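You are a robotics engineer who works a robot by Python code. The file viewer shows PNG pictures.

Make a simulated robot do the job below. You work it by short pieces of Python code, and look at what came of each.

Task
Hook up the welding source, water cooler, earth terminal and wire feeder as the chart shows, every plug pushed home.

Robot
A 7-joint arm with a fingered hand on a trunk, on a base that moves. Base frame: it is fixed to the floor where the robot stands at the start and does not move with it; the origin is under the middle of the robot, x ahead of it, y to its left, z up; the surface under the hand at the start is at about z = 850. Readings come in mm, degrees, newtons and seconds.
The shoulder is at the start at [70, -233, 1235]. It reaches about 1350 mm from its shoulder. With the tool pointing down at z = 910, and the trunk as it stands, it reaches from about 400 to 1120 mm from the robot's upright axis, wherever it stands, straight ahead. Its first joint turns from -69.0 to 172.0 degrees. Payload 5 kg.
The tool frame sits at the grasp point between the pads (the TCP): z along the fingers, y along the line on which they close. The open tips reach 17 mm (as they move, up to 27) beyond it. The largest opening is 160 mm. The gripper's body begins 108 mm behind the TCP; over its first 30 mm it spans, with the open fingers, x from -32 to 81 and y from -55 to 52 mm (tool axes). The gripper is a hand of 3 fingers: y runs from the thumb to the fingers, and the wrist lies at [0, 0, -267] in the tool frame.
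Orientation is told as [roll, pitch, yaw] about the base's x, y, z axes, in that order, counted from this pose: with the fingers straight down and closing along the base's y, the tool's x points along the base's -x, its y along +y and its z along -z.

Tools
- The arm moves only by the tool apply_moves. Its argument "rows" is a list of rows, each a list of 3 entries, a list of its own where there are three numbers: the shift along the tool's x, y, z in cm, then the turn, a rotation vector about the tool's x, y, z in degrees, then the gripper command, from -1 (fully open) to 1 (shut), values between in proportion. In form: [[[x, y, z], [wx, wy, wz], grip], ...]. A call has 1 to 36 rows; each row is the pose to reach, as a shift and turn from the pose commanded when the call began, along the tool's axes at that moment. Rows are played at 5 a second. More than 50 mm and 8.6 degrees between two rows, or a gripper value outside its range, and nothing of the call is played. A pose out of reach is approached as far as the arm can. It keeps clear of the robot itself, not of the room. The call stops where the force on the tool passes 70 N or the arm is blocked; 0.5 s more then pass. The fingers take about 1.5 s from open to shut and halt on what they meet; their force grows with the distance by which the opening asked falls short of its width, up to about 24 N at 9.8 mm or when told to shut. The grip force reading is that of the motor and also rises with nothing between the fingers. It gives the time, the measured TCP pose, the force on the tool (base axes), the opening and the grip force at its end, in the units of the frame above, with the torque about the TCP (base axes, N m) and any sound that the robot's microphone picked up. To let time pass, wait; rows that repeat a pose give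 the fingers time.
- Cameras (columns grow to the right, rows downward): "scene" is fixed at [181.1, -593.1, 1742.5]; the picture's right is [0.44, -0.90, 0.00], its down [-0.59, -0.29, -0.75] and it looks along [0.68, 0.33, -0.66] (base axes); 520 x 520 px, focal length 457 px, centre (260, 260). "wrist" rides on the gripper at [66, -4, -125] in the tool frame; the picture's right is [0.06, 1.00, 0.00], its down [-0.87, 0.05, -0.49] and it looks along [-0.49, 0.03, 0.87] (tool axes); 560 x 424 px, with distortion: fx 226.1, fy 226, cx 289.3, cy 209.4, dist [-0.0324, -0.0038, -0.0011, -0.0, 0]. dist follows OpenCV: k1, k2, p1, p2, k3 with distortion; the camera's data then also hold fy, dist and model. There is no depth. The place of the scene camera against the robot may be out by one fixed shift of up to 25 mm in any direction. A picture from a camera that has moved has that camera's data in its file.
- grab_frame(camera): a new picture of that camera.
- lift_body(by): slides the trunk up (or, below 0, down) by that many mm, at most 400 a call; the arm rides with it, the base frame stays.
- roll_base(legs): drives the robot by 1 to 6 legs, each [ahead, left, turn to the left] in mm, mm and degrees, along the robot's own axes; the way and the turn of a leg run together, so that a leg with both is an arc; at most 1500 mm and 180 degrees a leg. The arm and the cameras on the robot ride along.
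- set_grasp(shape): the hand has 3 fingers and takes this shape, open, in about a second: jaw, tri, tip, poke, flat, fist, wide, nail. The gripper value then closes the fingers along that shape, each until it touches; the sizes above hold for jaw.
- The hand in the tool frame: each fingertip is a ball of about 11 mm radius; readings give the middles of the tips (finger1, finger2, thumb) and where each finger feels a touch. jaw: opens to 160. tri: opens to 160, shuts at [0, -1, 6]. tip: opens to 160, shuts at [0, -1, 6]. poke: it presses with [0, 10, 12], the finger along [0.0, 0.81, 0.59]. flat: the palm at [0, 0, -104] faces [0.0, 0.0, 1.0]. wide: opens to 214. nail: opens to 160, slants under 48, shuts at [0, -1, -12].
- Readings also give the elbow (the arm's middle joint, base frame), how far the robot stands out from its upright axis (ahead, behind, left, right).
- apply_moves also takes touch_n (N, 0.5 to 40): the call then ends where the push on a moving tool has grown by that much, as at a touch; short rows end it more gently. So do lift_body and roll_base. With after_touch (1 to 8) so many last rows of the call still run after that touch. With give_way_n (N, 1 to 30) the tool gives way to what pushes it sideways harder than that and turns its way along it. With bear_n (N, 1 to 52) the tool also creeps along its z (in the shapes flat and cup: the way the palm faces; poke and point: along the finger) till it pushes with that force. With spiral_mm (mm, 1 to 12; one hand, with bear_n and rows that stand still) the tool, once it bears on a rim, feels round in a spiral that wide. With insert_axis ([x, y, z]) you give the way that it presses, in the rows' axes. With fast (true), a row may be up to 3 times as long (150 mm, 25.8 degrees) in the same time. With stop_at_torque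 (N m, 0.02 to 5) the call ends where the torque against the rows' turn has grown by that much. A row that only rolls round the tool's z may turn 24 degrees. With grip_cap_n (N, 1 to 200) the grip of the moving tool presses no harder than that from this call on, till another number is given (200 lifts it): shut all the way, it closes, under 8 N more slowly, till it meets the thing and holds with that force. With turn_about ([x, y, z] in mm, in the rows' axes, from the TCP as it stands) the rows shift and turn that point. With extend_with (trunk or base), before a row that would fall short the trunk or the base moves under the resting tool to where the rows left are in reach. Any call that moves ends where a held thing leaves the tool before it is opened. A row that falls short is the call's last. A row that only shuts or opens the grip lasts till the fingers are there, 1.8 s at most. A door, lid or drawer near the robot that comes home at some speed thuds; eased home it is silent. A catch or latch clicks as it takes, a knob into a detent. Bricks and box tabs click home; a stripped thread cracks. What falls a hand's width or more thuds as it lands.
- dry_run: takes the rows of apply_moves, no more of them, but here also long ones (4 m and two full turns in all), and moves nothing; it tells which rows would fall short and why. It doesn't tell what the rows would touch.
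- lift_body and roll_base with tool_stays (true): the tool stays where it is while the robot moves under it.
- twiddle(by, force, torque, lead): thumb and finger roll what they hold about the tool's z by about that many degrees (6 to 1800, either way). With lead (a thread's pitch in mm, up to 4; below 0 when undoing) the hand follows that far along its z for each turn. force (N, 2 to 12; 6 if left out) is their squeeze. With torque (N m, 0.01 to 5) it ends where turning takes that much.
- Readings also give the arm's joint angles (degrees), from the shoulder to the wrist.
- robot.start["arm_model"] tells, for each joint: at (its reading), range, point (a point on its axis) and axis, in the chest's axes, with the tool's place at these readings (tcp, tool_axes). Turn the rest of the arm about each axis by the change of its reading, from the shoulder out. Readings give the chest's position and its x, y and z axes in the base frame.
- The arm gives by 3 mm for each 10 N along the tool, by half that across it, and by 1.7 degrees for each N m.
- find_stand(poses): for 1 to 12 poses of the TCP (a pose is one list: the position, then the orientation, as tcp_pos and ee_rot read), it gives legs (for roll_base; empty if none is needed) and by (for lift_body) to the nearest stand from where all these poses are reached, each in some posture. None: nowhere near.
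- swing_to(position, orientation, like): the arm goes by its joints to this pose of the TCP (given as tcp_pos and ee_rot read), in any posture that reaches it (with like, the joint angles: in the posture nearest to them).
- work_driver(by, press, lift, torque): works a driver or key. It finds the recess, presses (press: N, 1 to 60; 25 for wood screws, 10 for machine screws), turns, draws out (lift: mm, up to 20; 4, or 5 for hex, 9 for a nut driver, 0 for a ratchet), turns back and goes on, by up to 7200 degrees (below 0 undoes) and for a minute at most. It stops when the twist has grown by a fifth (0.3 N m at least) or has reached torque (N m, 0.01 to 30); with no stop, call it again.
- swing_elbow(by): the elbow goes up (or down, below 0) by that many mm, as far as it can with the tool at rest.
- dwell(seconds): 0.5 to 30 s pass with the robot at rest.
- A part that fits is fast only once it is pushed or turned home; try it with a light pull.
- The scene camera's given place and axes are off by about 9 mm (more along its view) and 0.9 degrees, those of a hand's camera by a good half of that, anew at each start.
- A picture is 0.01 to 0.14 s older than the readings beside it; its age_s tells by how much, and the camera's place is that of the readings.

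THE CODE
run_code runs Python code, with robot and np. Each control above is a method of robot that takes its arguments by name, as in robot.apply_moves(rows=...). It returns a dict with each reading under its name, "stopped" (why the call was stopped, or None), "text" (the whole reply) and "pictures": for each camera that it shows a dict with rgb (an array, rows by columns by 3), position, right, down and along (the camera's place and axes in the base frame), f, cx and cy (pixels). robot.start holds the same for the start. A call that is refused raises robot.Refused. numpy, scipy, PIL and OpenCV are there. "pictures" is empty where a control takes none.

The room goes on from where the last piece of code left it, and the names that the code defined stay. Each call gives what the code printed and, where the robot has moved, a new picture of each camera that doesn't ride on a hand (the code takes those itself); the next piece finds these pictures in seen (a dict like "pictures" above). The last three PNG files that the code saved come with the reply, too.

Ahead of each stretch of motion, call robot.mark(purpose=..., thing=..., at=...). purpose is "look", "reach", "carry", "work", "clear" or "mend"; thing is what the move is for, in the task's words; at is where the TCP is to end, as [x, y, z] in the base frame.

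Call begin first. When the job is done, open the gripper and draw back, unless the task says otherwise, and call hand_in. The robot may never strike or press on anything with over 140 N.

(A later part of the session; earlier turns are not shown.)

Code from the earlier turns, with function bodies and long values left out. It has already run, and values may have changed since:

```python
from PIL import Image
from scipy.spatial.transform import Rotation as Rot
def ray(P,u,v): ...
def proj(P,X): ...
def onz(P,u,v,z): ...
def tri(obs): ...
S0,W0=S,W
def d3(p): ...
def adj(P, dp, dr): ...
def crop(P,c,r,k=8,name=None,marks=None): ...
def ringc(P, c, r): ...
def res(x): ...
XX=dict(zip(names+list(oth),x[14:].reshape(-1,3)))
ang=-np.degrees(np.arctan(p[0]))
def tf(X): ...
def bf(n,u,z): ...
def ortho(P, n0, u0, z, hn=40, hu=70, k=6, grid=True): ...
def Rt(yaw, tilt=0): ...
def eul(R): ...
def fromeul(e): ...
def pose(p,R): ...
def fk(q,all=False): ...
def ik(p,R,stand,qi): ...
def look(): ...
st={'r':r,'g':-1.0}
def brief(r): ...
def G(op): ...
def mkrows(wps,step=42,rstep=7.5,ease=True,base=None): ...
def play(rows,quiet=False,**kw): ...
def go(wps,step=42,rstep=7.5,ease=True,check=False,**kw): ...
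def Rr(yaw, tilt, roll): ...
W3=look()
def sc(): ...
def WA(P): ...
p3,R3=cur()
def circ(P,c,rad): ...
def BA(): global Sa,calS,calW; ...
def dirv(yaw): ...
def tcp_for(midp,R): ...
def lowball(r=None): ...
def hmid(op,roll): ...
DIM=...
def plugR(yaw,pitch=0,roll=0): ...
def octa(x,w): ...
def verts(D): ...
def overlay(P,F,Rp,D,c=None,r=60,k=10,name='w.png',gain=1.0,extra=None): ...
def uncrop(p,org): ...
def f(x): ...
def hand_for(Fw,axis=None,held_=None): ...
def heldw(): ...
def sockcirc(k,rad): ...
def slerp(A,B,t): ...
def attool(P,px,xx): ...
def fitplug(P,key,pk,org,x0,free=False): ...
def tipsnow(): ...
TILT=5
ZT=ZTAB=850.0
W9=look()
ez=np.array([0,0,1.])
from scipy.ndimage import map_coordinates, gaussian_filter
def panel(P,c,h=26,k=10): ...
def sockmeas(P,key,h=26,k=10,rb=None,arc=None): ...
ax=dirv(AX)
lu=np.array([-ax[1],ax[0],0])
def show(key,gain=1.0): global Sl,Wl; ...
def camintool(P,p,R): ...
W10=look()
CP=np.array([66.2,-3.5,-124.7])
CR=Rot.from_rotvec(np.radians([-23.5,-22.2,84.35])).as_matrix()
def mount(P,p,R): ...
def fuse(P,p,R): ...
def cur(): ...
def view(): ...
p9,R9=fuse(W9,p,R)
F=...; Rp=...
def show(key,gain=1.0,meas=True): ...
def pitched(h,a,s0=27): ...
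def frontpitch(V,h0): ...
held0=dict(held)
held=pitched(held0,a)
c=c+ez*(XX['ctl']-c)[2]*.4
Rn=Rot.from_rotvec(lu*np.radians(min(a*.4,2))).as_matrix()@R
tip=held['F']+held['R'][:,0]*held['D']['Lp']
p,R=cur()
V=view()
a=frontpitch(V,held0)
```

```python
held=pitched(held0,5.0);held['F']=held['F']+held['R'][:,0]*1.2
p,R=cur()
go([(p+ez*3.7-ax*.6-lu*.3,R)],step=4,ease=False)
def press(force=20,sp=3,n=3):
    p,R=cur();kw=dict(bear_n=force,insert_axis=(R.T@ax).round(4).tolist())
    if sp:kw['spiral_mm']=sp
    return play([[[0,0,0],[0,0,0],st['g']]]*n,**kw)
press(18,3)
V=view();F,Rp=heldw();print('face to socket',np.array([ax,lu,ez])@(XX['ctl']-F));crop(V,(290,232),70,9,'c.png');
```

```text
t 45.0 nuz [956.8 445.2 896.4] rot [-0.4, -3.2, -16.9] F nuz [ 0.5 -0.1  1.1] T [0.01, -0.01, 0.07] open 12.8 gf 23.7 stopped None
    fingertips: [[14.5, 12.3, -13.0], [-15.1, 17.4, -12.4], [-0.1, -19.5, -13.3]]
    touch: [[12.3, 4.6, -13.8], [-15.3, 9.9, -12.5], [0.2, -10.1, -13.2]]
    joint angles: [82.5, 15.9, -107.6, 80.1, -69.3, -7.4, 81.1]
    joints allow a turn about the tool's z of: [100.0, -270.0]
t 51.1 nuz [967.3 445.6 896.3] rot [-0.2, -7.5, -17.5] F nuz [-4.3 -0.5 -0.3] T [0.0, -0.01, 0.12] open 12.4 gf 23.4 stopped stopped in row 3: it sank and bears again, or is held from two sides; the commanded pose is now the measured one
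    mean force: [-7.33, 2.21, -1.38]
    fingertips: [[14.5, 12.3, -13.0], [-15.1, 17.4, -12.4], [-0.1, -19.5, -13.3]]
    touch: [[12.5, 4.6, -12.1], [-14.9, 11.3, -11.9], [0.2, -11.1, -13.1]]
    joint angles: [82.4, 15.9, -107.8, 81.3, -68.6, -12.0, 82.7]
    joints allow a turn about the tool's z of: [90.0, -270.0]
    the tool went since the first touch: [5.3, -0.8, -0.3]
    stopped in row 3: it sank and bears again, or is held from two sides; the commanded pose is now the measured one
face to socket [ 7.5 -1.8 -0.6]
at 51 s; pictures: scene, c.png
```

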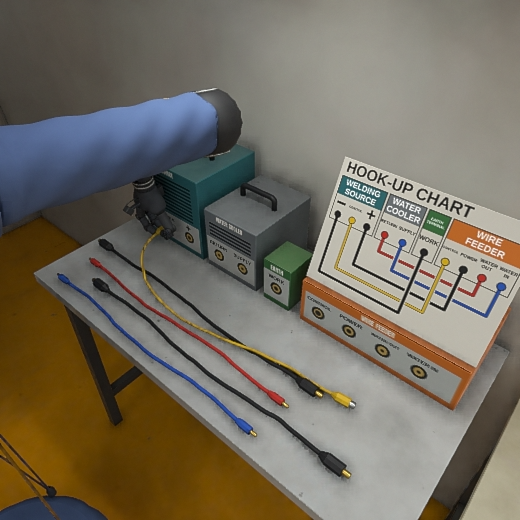

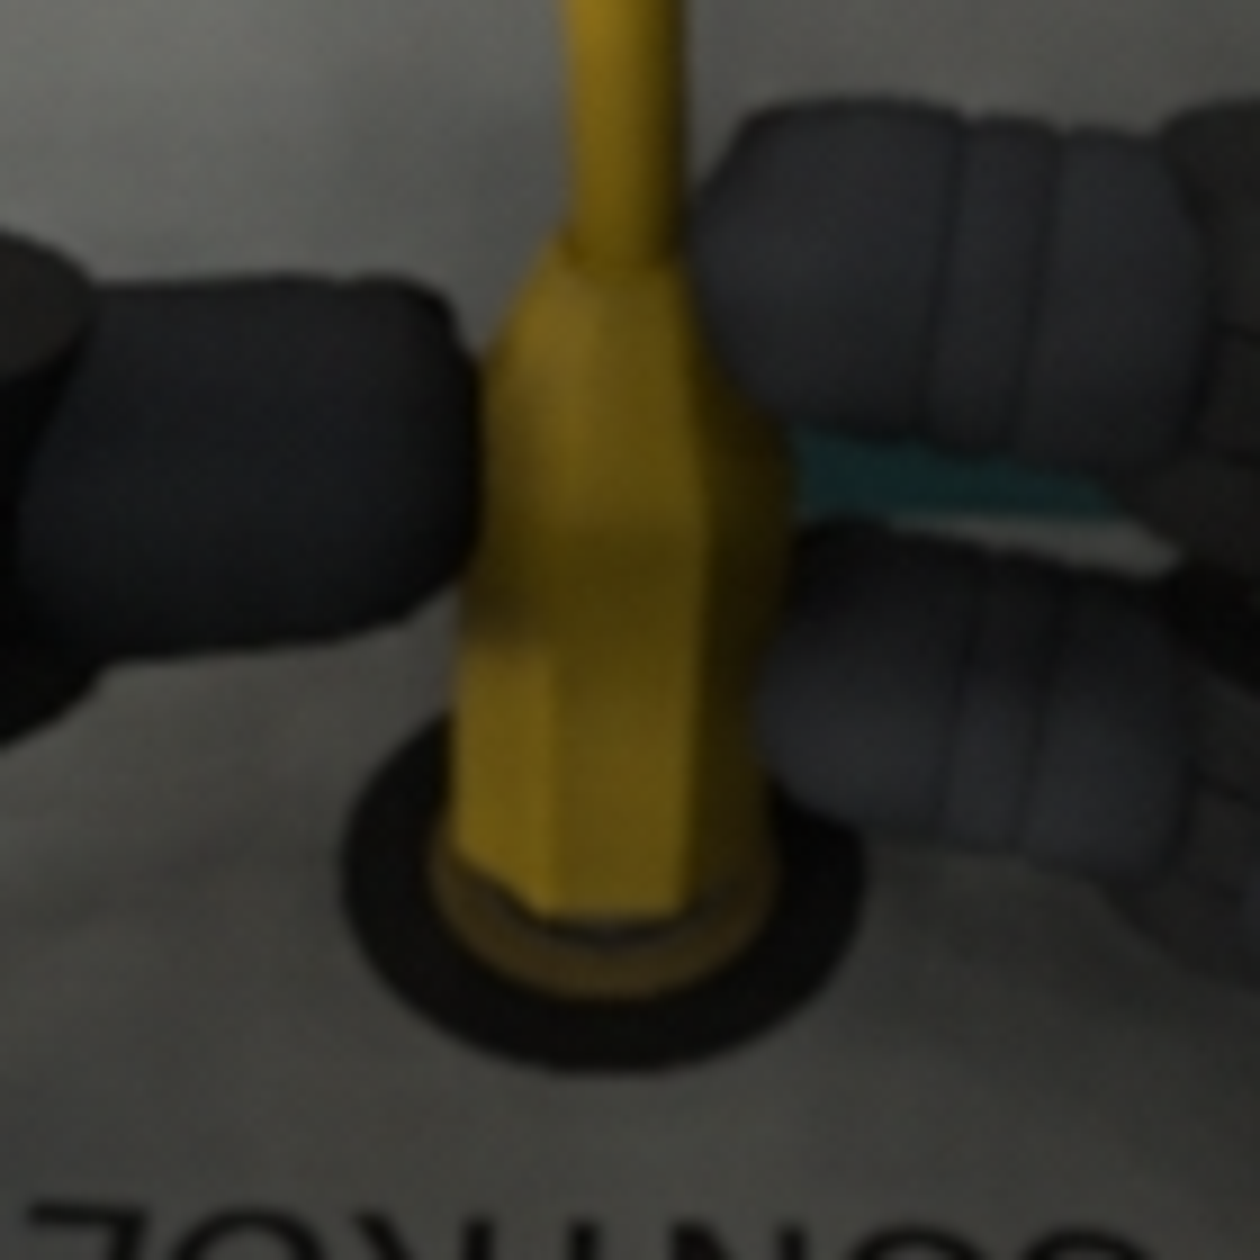

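```python
p,R=cur();piv=p+R@(held['F']+held['R'][:,0]*6)
dR=Rot.from_rotvec(lu*np.radians(2.5)).as_matrix()
dR=Rot.from_euler('z',0.7,degrees=True).as_matrix()@dR
pn=piv+dR@(p-piv);Rn=dR@R
go([(pn+ax*1,Rn),(pn+ax*9,Rn)],step=1.5,rstep=1.3,ease=False,touch_n=20)
V=view();F,Rp=heldw();print('face to socket',np.array([ax,lu,ez])@(XX['ctl']-F));crop(V,(290,232),70,9,'c.png');
```

```text
t 53.1 nuz [971.2 445.4 897.8] rot [-0.5, -5.3, -16.8] F nuz [-15.3   0.2  -0.5] T [-0.03, -0.08, 0.08] open 12.5 gf 23.9 stopped None
    fingertips: [[14.5, 12.3, -13.0], [-15.1, 17.4, -12.4], [-0.1, -19.5, -13.3]]
    touch: [[12.1, 4.5, -13.3], [-15.3, 9.9, -12.3], [0.0, -10.8, -13.4]]
    joint angles: [82.3, 15.6, -107.4, 79.1, -69.1, -9.4, 80.3]
    joints allow a turn about the tool's z of: [100.0, -270.0]
    heard: snap
face to socket [ 2.8 -1.3 -1.8]
at 53 s; pictures: scene, c.png
```

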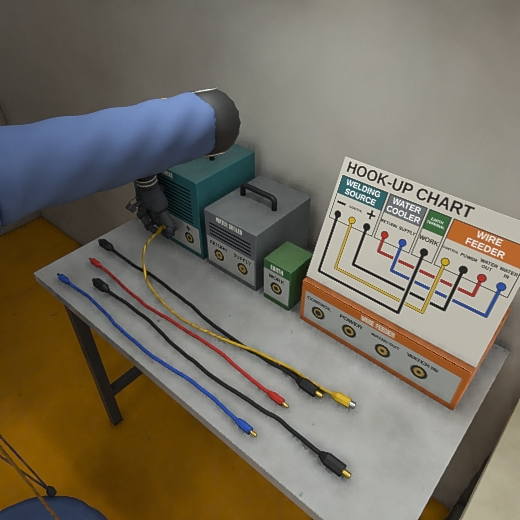

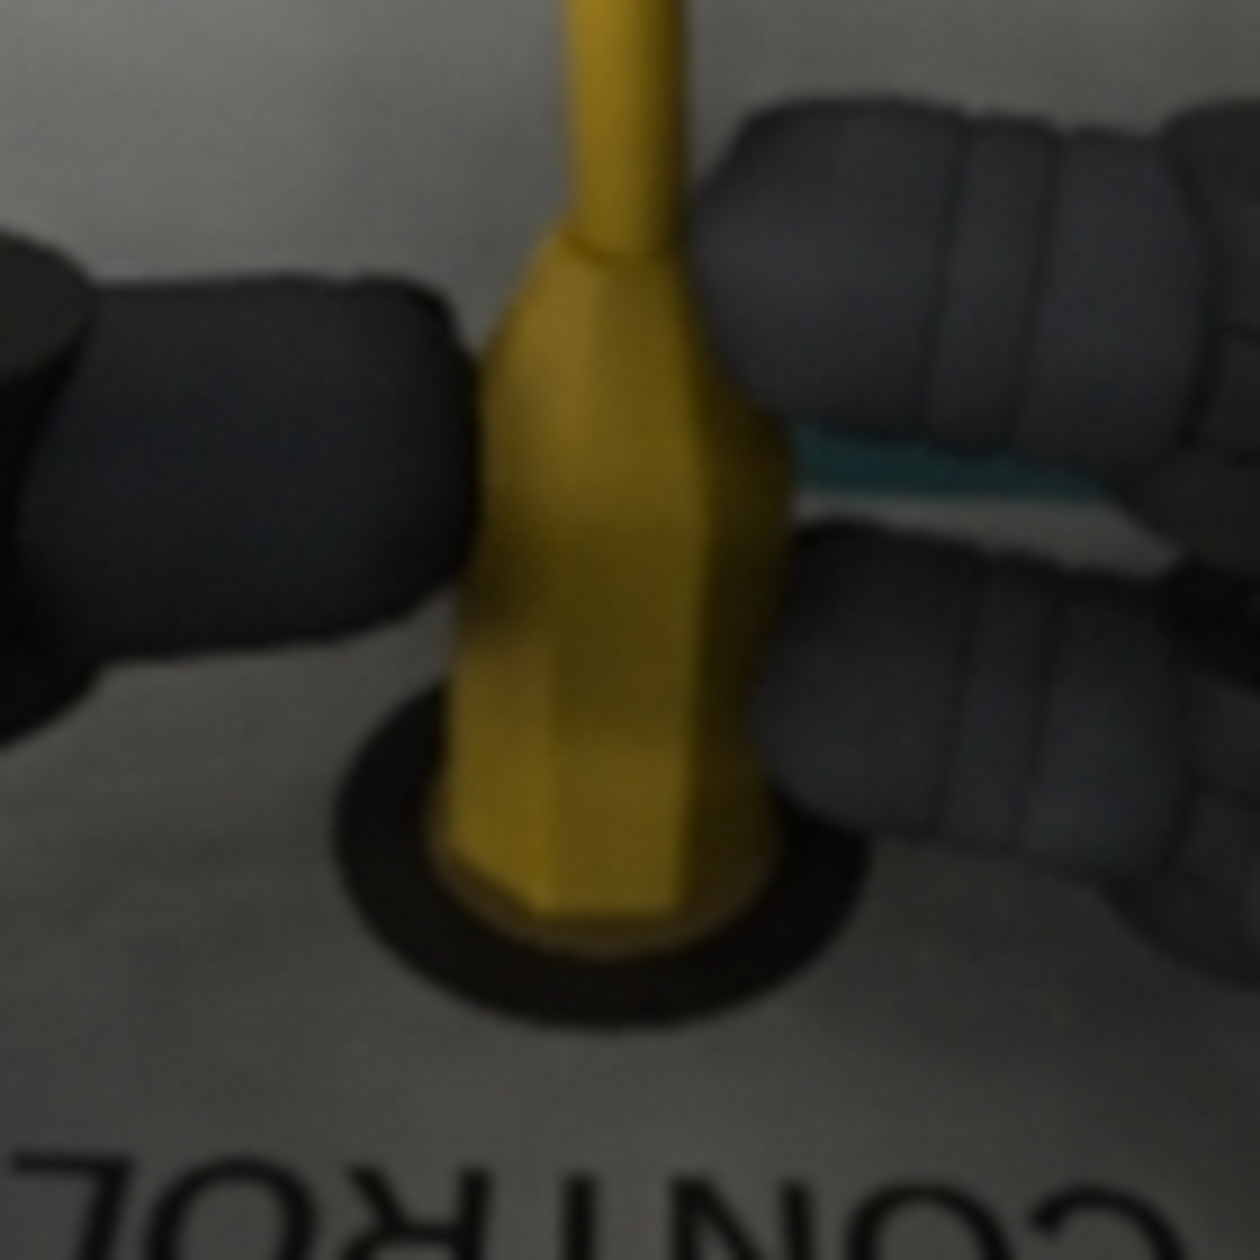

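```python
def along(d,step=1.5,**kw):
    p,R=cur();return go([(p+ax*d,R)],step=step,ease=False,**kw)
def gap(key):
    # distance from the plug's face to the ring, read from the picture
    V=view();c,_=sockmeas(V,key,rb=12.75,arc=lambda t:25<t<155) if 0 else (None,None)
    return crop(V,(290,250),35,12)
g0=gap('ctl')
along(3,touch_n=9);g1=gap('ctl')
along(-8.5,step=3,ease=False) if 0 else None
Image.fromarray(np.hstack([g0,g1])).save('c.png')
```

```text
t 54.0 nuz [971.4 446.5 898.1] rot [-0.5, -5.3, -16.8] F nuz [-23.   -2.3   0. ] T [-0.05, -0.19, 0.04] open 12.6 gf 23.6 stopped None
    fingertips: [[14.5, 12.3, -13.0], [-15.1, 17.4, -12.4], [-0.1, -19.5, -13.3]]
    touch: [[11.7, 5.0, -12.7], [-14.8, 10.2, -11.8], [1.0, -11.0, -13.7]]
    joint angles: [82.3, 15.6, -107.4, 78.9, -69.1, -9.2, 80.1]
    joints allow a turn about the tool's z of: [100.0, -270.0]
at 54 s; pictures: scene, c.png
```

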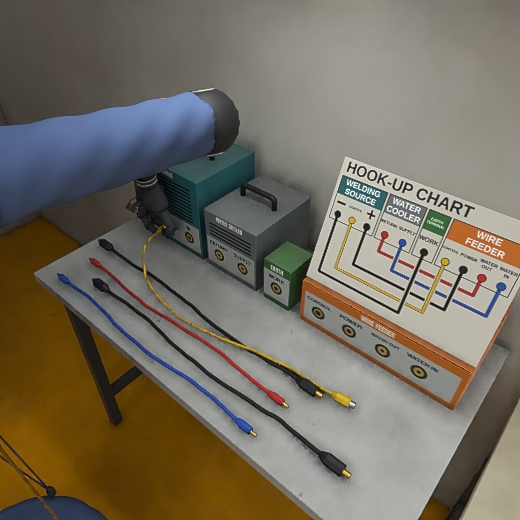

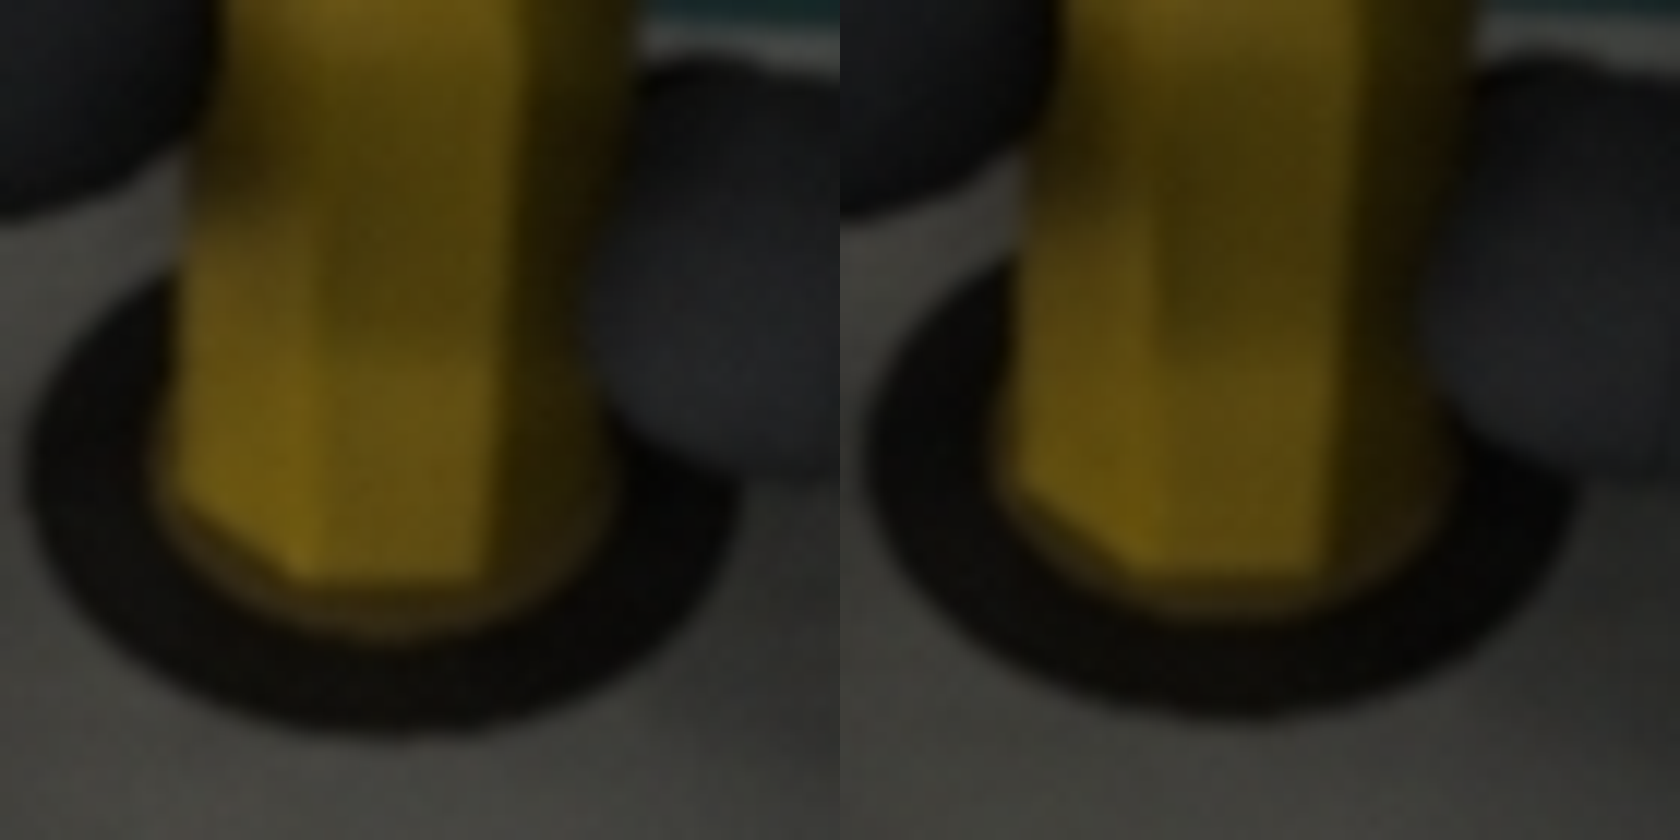

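```python
along(-10.3,step=3.5);g2=gap('ctl')
Image.fromarray(np.hstack([g1,g2])).save('c.png')
S1=sc();Image.fromarray(ortho(S1,830,50,858,220,620,1)).save('s.png')
Image.fromarray(ortho(S1,860,-280,860.5,50,90,7)).save('w.png')
```

```text
t 54.7 nuz [969.9 444.8 896.8] rot [-0.5, -5.4, -16.9] F nuz [ 3.5 -0.6 -1.9] T [0.05, 0.09, 0.1] open 12.4 gf 24.3 stopped None
    fingertips: [[14.5, 12.3, -13.0], [-15.1, 17.4, -12.4], [-0.1, -19.5, -13.3]]
    touch: [[11.9, 5.5, -12.6], [-15.1, 10.9, -12.2], [0.4, -10.4, -13.2]]
    joint angles: [82.3, 15.8, -107.1, 79.6, -69.4, -9.6, 80.7]
    joints allow a turn about the tool's z of: [100.0, -270.0]
at 55 s; pictures: scene, c.png, s.png, w.png
```

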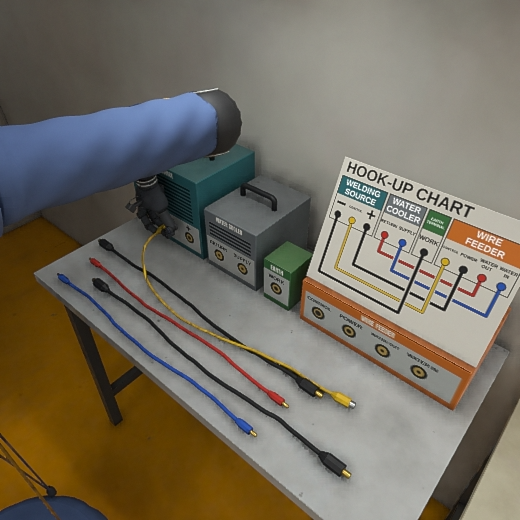

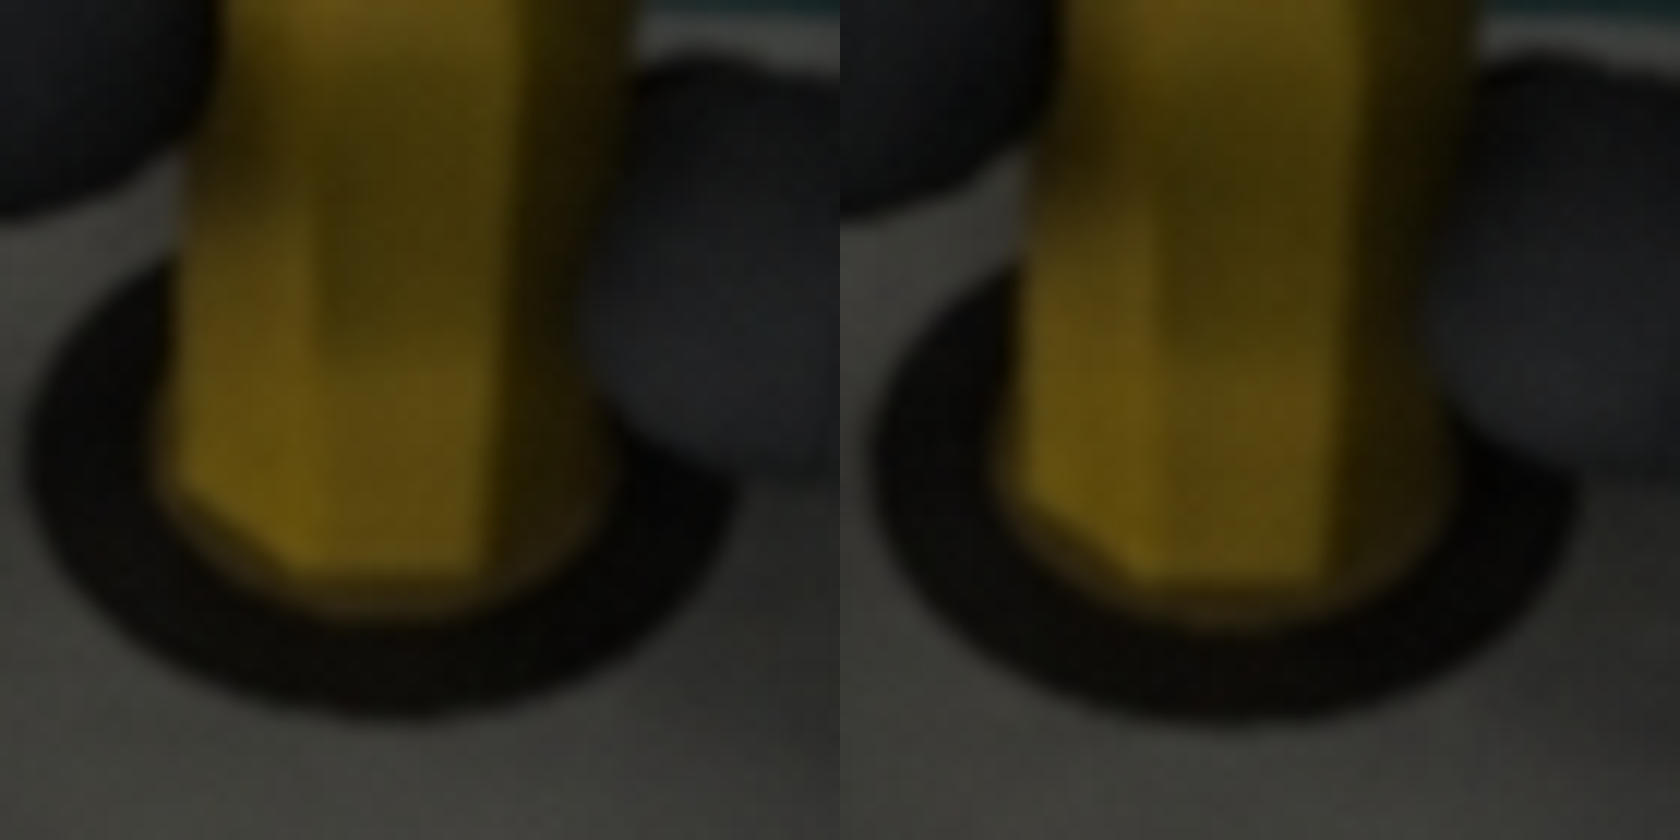

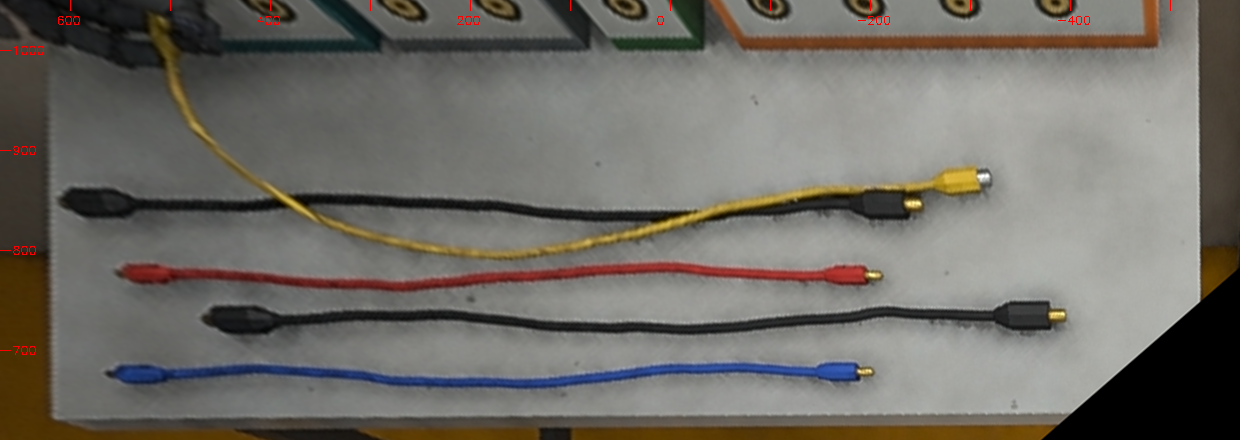

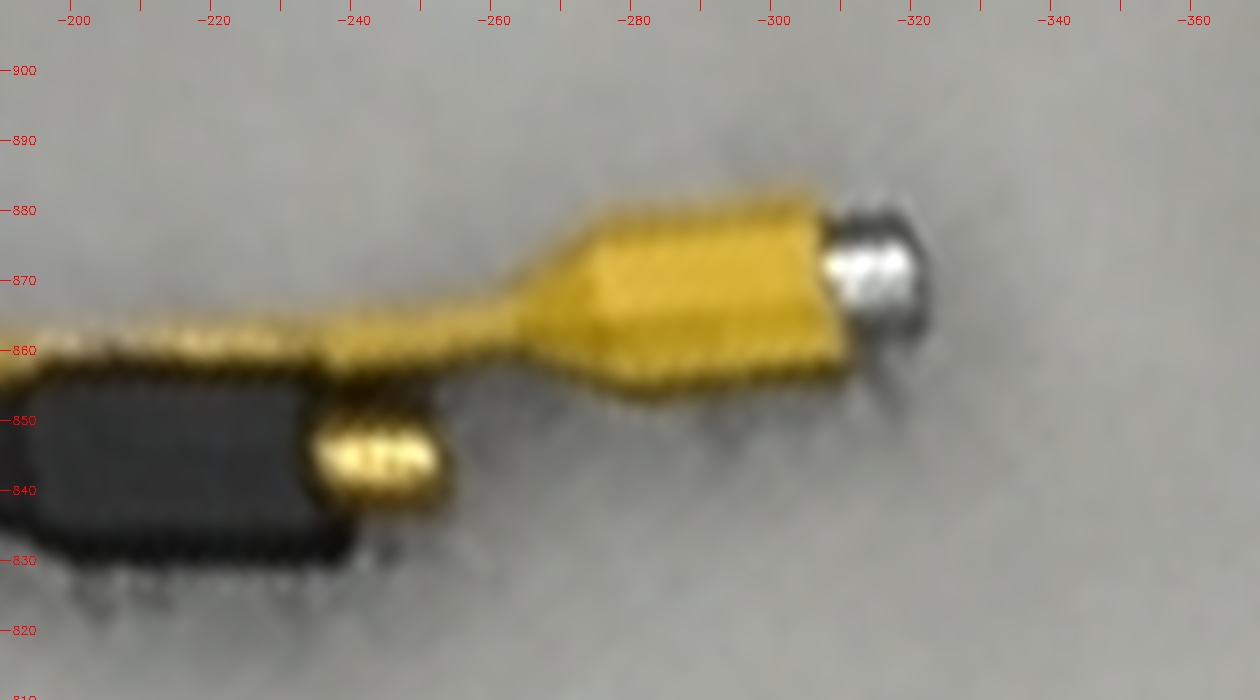

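```python
def grasp_pose(F,yaw,s=27.5,h=12.6,tilt=None):
    R=Rt(yaw,TILT if tilt is None else tilt);m=F-dirv(yaw)*s;m=np.array([m[0],m[1],ZT+h]);return m-R@[0,0,-12.0],R
def release(op):
    p,R=cur();robot.mark(purpose='clear',thing='seated plug',at=(p+bf(-30,0,50)).round().tolist())
    play([[(R.T@ax*.1).round(3).tolist(),[0,0,0],G(op)]]*2,quiet=True)
release(34)
print(st['r']['opening'],st['r']['fingertips'],st['r']['ft_force'])
p,R=cur();Fg=bf(869,-309,860.5);yg=ang-84.5
pg,Rg=grasp_pose(Fg,yg)
robot.mark(purpose='reach',thing='yellow control lead, right plug',at=pg.round().tolist())
wp=[(p+bf(-12,0,38),R,G(34)),(bf(900,360,975),slerp(R,Rg,.15)),(bf(866,-200,950),slerp(R,Rg,.92)),(pg+[0,0,32],Rg)]
go(wp,check=True)
```

```text
31.2 [[15.0, 27.6, -12.1], [-14.9, 28.0, -12.3], [-0.1, -30.2, -13.4]] [0.0, -0.5, 0.2]
22 every row is in reach
fingertips at the last pose, as now bent (base frame): [[795.0, -487.0, 893.0], [790.0, -516.0, 896.0], [735.0, -492.0, 895.0]]
at 56 s; pictures: scene
```

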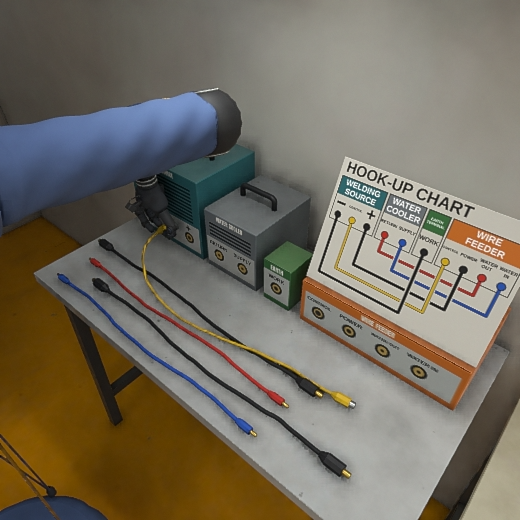

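```python
go(wp)
def edges(D,pin=True):
    # sample points (plug frame) with the tangent of each model edge
    V=verts(D);E=[]
    def seg(a,b,n,w):
        for t in np.linspace(.12,.88,n):E.append((a+(b-a)*t,(b-a)/np.linalg.norm(b-a),w))
    for i in (0,3):seg(V['f'][i],V['b'][i],10,1);seg(V['b'][i],V['t'][i],6,1)
    for i in (1,2):seg(V['f'][i],V['b'][i],8,.6)
    for i in (0,1,2):seg(V['f'][i],V['f'][i+1],5,1.5);seg(V['b'][i],V['b'][i+1],4,1.2);seg(V['t'][i],V['t'][i+1],2,1)
    return np.array([e[0] for e in E]),np.array([e[1] for e in E]),np.array([e[2] for e in E])
def scorer(V,D,sig=.8):
    im=np.sqrt(V['rgb'].astype(float)+4);gx=gaussian_filter(im,(sig,sig,0),order=(0,1,0));gy=gaussian_filter(im,(sig,sig,0),order=(1,0,0))
    E,Tn,w=edges(D)
    def score(F,Rp):
        X=F+E@Rp.T;q=proj(V,X);t=proj(V,X+Tn@Rp.T*.5)-q;t/=np.linalg.norm(t,axis=1)[:,None]
        g=np.stack([map_coordinates(gx[...,i],[q[:,1],q[:,0]],order=1)*t[:,1]-map_coordinates(gy[...,i],[q[:,1],q[:,0]],order=1)*t[:,0] for i in range(3)],1)
        return float(w@np.tanh(np.linalg.norm(g,axis=1)/.7)/w.sum())
    return score
from scipy.optimize import minimize
def autofit(V,key,F0,yaw0,rng=4,gain=1.0,name='w.png',dz=0):
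    D=DIM[key];s1=scorer(V,D,1.3);s2=scorer(V,D,.8);d=dirv(yaw0);l=dirv(yaw0+90)
    def mk(x):
        m=F0+d*(x[0]-20)+l*x[1];F=m+dirv(yaw0+x[2])*20;F[2]=ZTAB+D['w']/2+dz;return F,plugR(yaw0+x[2])
    c=[(s1(*mk((a,b,y))),a,b,y) for a in np.arange(-rng,rng+.1,1.33) for b in np.arange(-rng,rng+.1,1.33) for y in (-4,0,4)]
    c.sort(reverse=True)
    rs=[minimize(lambda x:-s2(*mk(x)),t[1:],method='Nelder-Mead',options=dict(initial_simplex=np.array(t[1:])+np.vstack([np.zeros(3),np.diag([.7,.7,2])]),xatol=.05,fatol=1e-4)) for t in c[:4]]
    b=min(rs,key=lambda s:s.fun);F,Rp=mk(b.x);print('plug face',tf(F),'yaw',round(yaw0+b.x[2]-ang,1),'shift',b.x,'score',round(-b.fun,2))
    overlay(V,F,Rp,D,r=50,k=11,gain=gain,name=name);return F,yaw0+b.x[2]
V=view();Fg,yg=autofit(V,'y',Fg,yg)
```

```text
t 60.5 nuz [ 866.9 -281.1  882.1] rot [0.1, -5.0, -99.6] F nuz [0.4 0.2 0.5] T [0.01, -0.03, -0.01] open 35.1 gf 0.1 stopped None
    fingertips: [[15.0, 27.6, -12.1], [-14.9, 28.0, -12.3], [-0.1, -28.5, -13.4]]
    joint angles: [84.6, 78.6, -115.9, 99.5, -61.6, -10.8, 119.0]
    joints allow a turn about the tool's z of: [50.0, -290.0]
plug face [ 866.1 -305.7  860.5] yaw -84.5 shift [-3.6 -2.6  0. ] score 0.8
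at 60 s; pictures: scene, w.png
```

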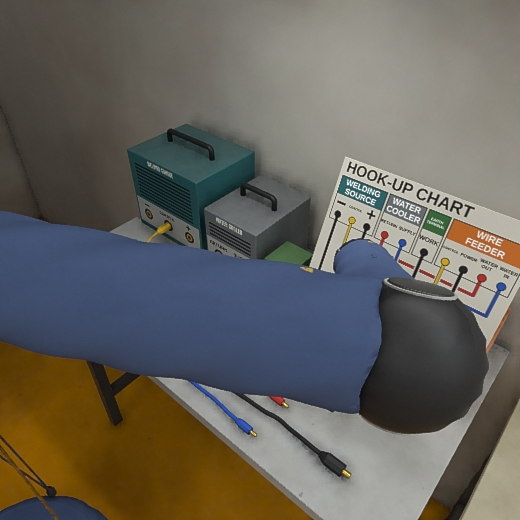

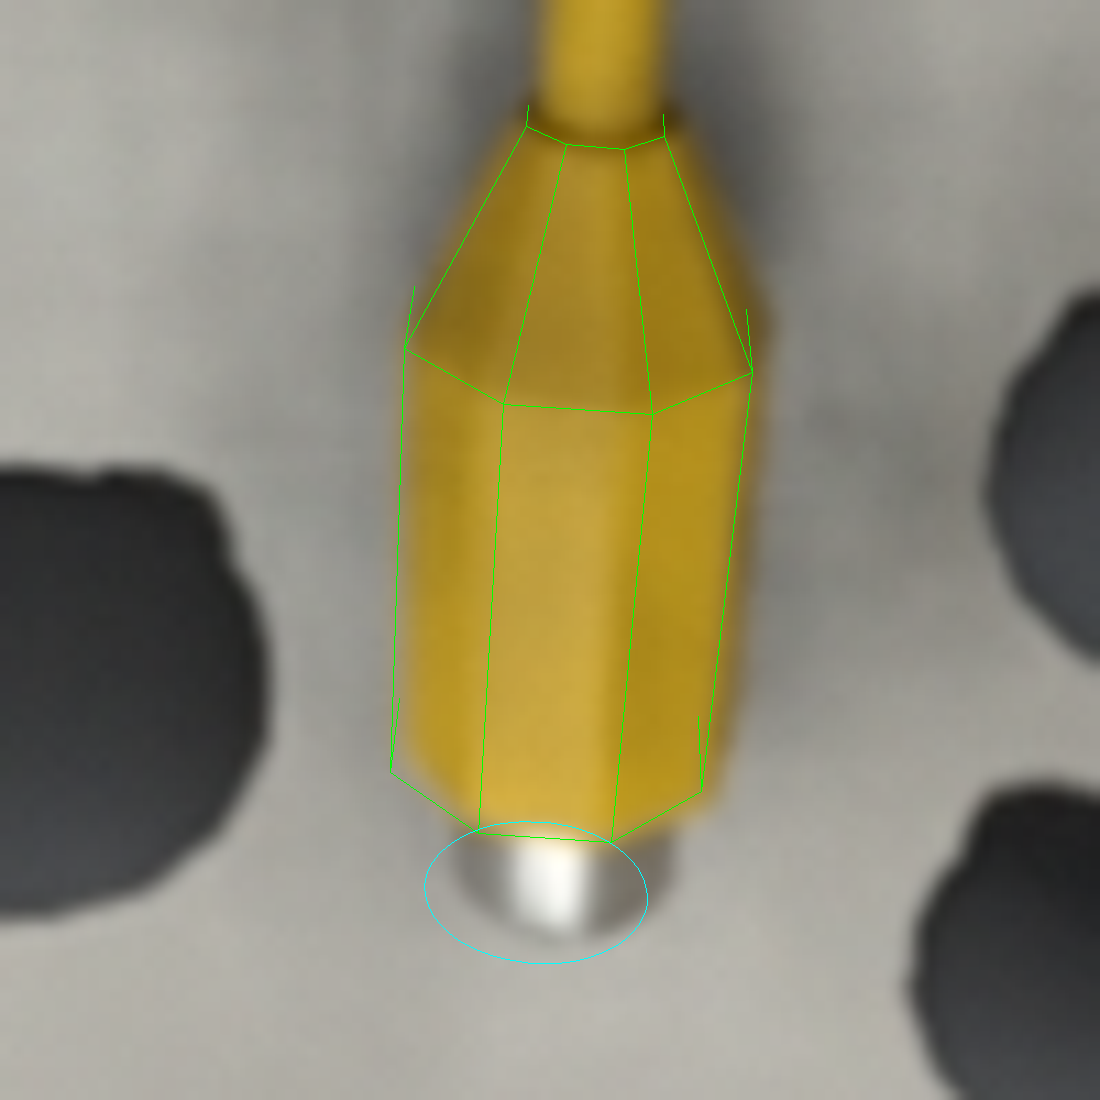

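```python
def scorer(V,D,sig=.8):
    im=np.sqrt(V['rgb'].astype(float)+4);gx=gaussian_filter(im,(sig,sig,0),order=(0,1,0));gy=gaussian_filter(im,(sig,sig,0),order=(1,0,0))
    Vs=verts(D);E=[];a=np.radians(45*np.arange(8));Nb=np.stack([0*a,np.cos(a),np.sin(a)],1)  # facet i lies between vertex i-1 and i
    sl=np.arctan((D['w']-D['wt'])/2/D['Lt']);Nt=Nb*np.cos(sl)+[-np.sin(sl),0,0]
    def seg(a,b,n,w,n1,n2,sil):
        for t in np.linspace(.12,.88,n):E.append(np.r_[a+(b-a)*t,(b-a)/np.linalg.norm(b-a),w,n1,n2])
    for i in range(8):
        j=(i+1)%8
        seg(Vs['f'][i],Vs['b'][i],9,1,Nb[i],Nb[j],1);seg(Vs['b'][i],Vs['t'][i],4,.8,Nt[i],Nt[j],1)
        seg(Vs['f'][i],Vs['f'][j],4,1.8,Nb[j],[1,0,0],1);seg(Vs['b'][i],Vs['b'][j],3,1.2,Nb[j],Nt[j],0);seg(Vs['t'][i],Vs['t'][j],2,1,Nt[j],Nt[j],0)
    # pin sides
    E=np.array(E)
    def score(F,Rp):
        c=Rp.T@(V['position']-F)-E[:,:3];c/=np.linalg.norm(c,axis=1)[:,None]
        v=np.maximum((c*E[:,7:10]).sum(1),(c*E[:,10:13]).sum(1));w=E[:,6]*np.clip((v-.05)/.15,0,1);e=E[w>0];w=w[w>0]
        X=F+e[:,:3]@Rp.T;q=proj(V,X);t=proj(V,X+e[:,3:6]@Rp.T*.5)-q;t/=np.linalg.norm(t,axis=1)[:,None]
        g=np.stack([map_coordinates(gx[...,i],[q[:,1],q[:,0]],order=1)*t[:,1]-map_coordinates(gy[...,i],[q[:,1],q[:,0]],order=1)*t[:,0] for i in range(3)],1)
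        return float(w@np.sqrt(np.linalg.norm(g,axis=1)+.01)/w.sum())
    return score
def nm(f,x0,steps):
    x0=np.array(x0,float);return minimize(f,x0,method='Nelder-Mead',options=dict(initial_simplex=x0+np.vstack([np.zeros(len(x0)),np.diag(steps)]),xatol=.05,fatol=1e-4,maxfev=500))
def autofit(V,key,F0,yaw0,rng=4,gain=1.0,name='w.png',dz=0):
    D=DIM[key];s1=scorer(V,D,1.3);s2=scorer(V,D,.8);d=dirv(yaw0);l=dirv(yaw0+90)
    def mk(x):
        m=F0+d*(x[0]-20)+l*x[1];F=m+dirv(yaw0+x[2])*20
        rr=(x[3]+22.5)%45-22.5;F[2]=ZTAB+D['w']/2/np.cos(np.radians(22.5))*np.cos(np.radians(22.5-abs(rr)))+dz;return F,plugR(yaw0+x[2],0,rr)
    c=[(s1(*mk((a,b,y,r_))),a,b,y,r_) for a in np.arange(-rng,rng+.1,1.33) for b in np.arange(-rng,rng+.1,1.33) for y in (-4,0,4) for r_ in (-15,0,15)]
    c.sort(reverse=True)
    b=min([nm(lambda x:-s2(*mk(x)),t[1:],[.7,.7,2,5]) for t in c[:5]],key=lambda s:s.fun);F,Rp=mk(b.x)
    print('plug face',tf(F),'yaw',round(yaw0+b.x[2]-ang,1),'shift',b.x,'score',round(-b.fun,2))
    overlay(V,F,Rp,D,r=50,k=11,gain=gain,name=name);st['Rp']=Rp;return F,yaw0+b.x[2]
DIM['y'].update(Lp=12,dp=15.5)
Fg,yg=autofit(V,'y',Fg,yg)
Image.fromarray(V['rgb']).resize((1120,848)).save('c.png')
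for k in ('power','wout','win'):print(k,proj(V,XX[k]))
```

```text
plug face [ 867.6 -304.4  861.3] yaw -83.4 shift [-1.1  1.2  1.1 14.4] score 1.0
power [612.1 159.9]
wout [493.5 287.4]
win [424.4 351.6]
at 60 s; pictures: w.png, c.png
```

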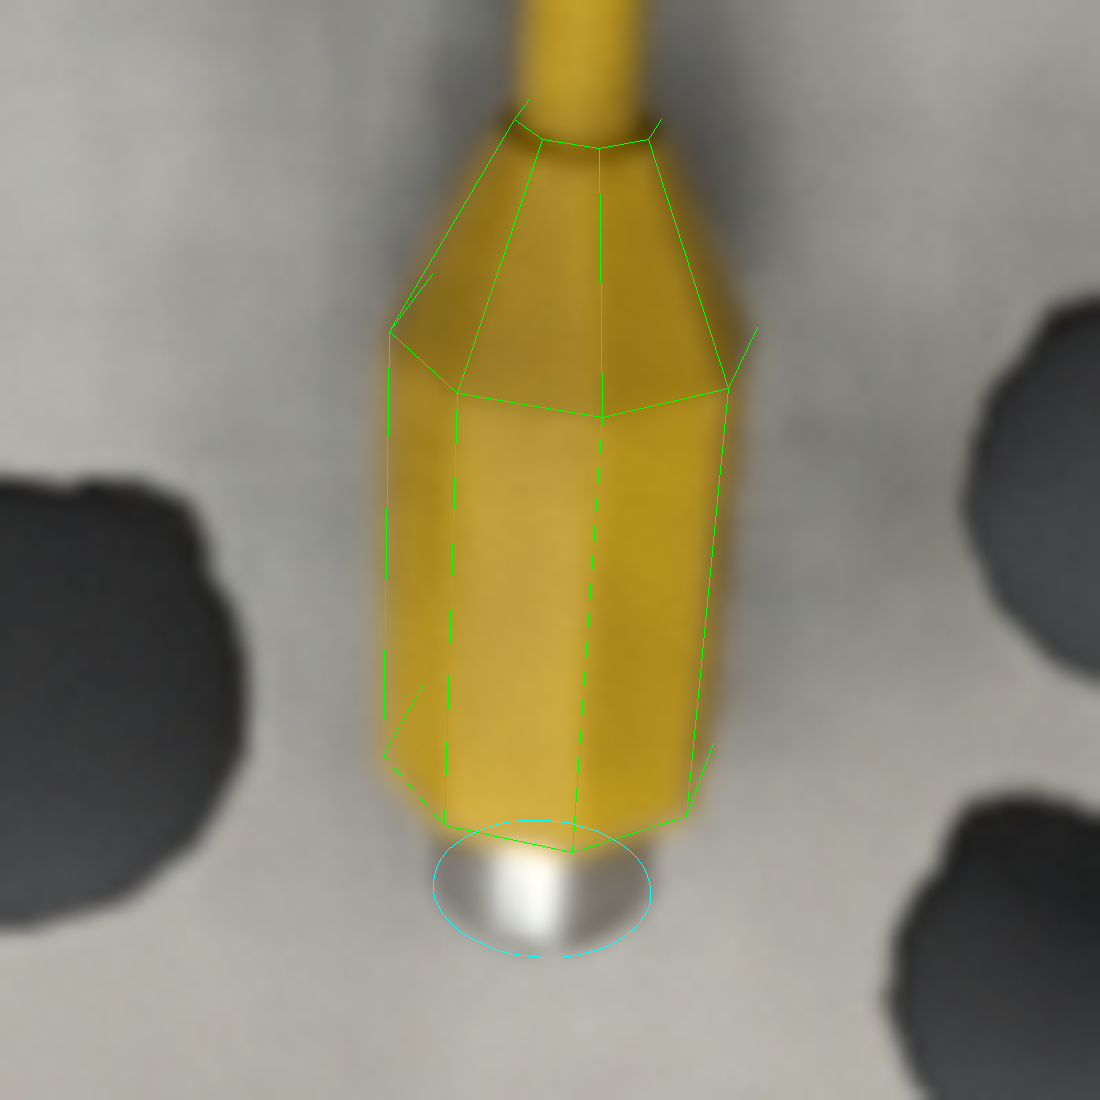

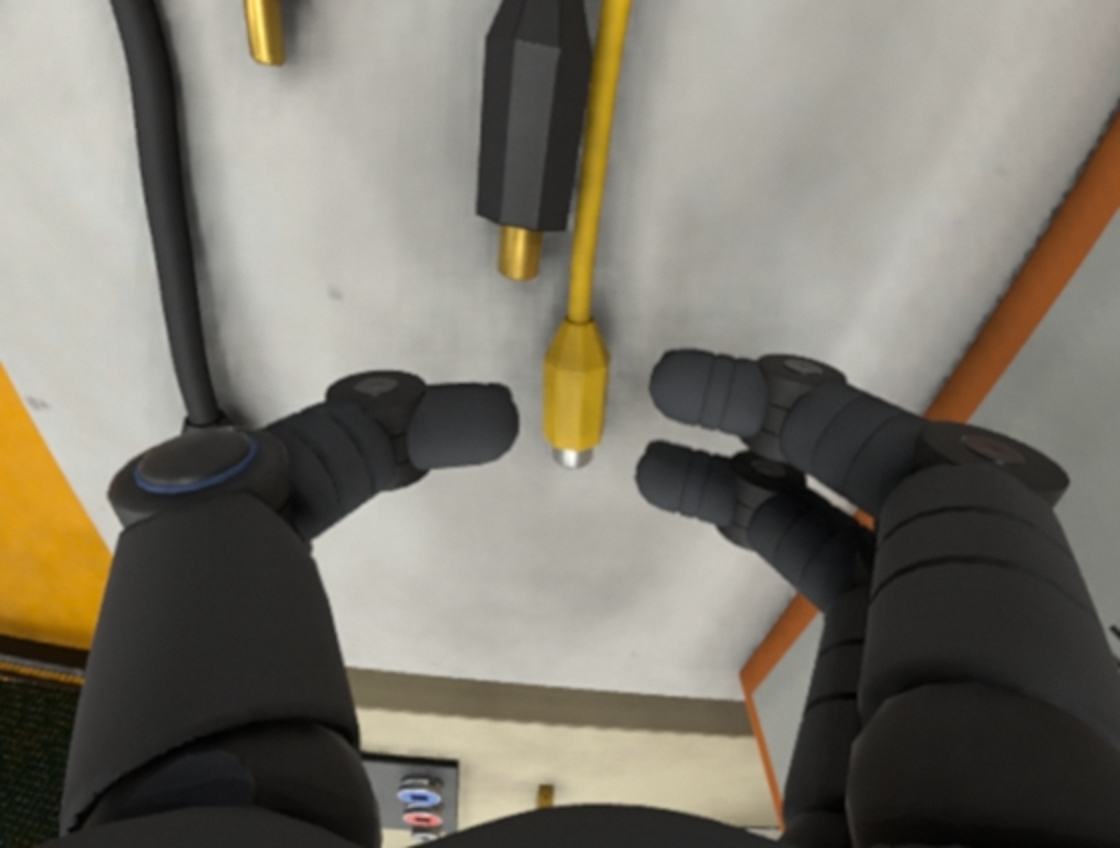

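```python
def pick(F,yaw,key,s=27.0,h=12.4,bear=None,gain=1.0):
    global held,held0
    pg,Rg=grasp_pose(F,yaw,s,h);p,R=cur()
    rows=mkrows([(pg+[0,0,min(14,(p-pg)[2]*.5)],Rg),(pg,Rg)],step=11,rstep=4)
    if bear:
        play(rows,quiet=True);play([[[0,0,0],[0,0,0],st['g']]]*2+[[[0,0,0],[0,0,0],1.0]]*3,bear_n=bear,quiet=True)
    else:play(rows+[[rows[-1][0],rows[-1][1],1.0]]*3,quiet=True)
    if st['r']['gripper_force']<20:print('gf',st['r']['gripper_force']);play([[[0,0,0],[0,0,0],1.0]]*2,quiet=True)
    brief(st['r']);print(lowball())
    V=view();F2,y2=autofit(V,key,F,yaw,rng=2.7,gain=gain);p,R=cur()
    held0={'F':R.T@(F2-p),'R':R.T@st['Rp'],'D':DIM[key]};held=dict(held0);print('in hand',held0['F'],held0['R'][:,0]*57.3)
pick(Fg,yg,'y')
```

```text
gf 18.1
t 63.9 nuz [ 866.1 -280.1  849.5] rot [-0.2, -4.8, -98.2] F nuz [ 0.1 -0.2 -0.3] T [0.02, 0.02, 0.0] open 14.4 gf 16.6 stopped None
    mean force: [0.17, 0.05, -0.08]
    fingertips: [[15.8, 15.0, -11.7], [-14.8, 17.7, -12.1], [-0.1, -20.6, -13.4]]
    touch: [[12.1, 7.1, -11.3], [-14.6, 9.4, -11.0], [-0.1, -10.7, -13.8]]
    joint angles: [81.6, 77.0, -116.4, 97.7, -58.2, -11.0, 117.4]
    joints allow a turn about the tool's z of: [50.0, -290.0]
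[[ 879.1 -261.7  859.8]
 [ 885.4 -291.6  862.7]
 [ 845.6 -281.6  862.9]]
plug face [ 867.5 -304.5  861. ] yaw -84.0 shift [ 0.1  0.1 -0.6  7.7] score 1.07
in hand [-25.9  -1.3  -8.7] [-57.1  -0.8   4.9]
at 64 s; pictures: scene, w.png
```

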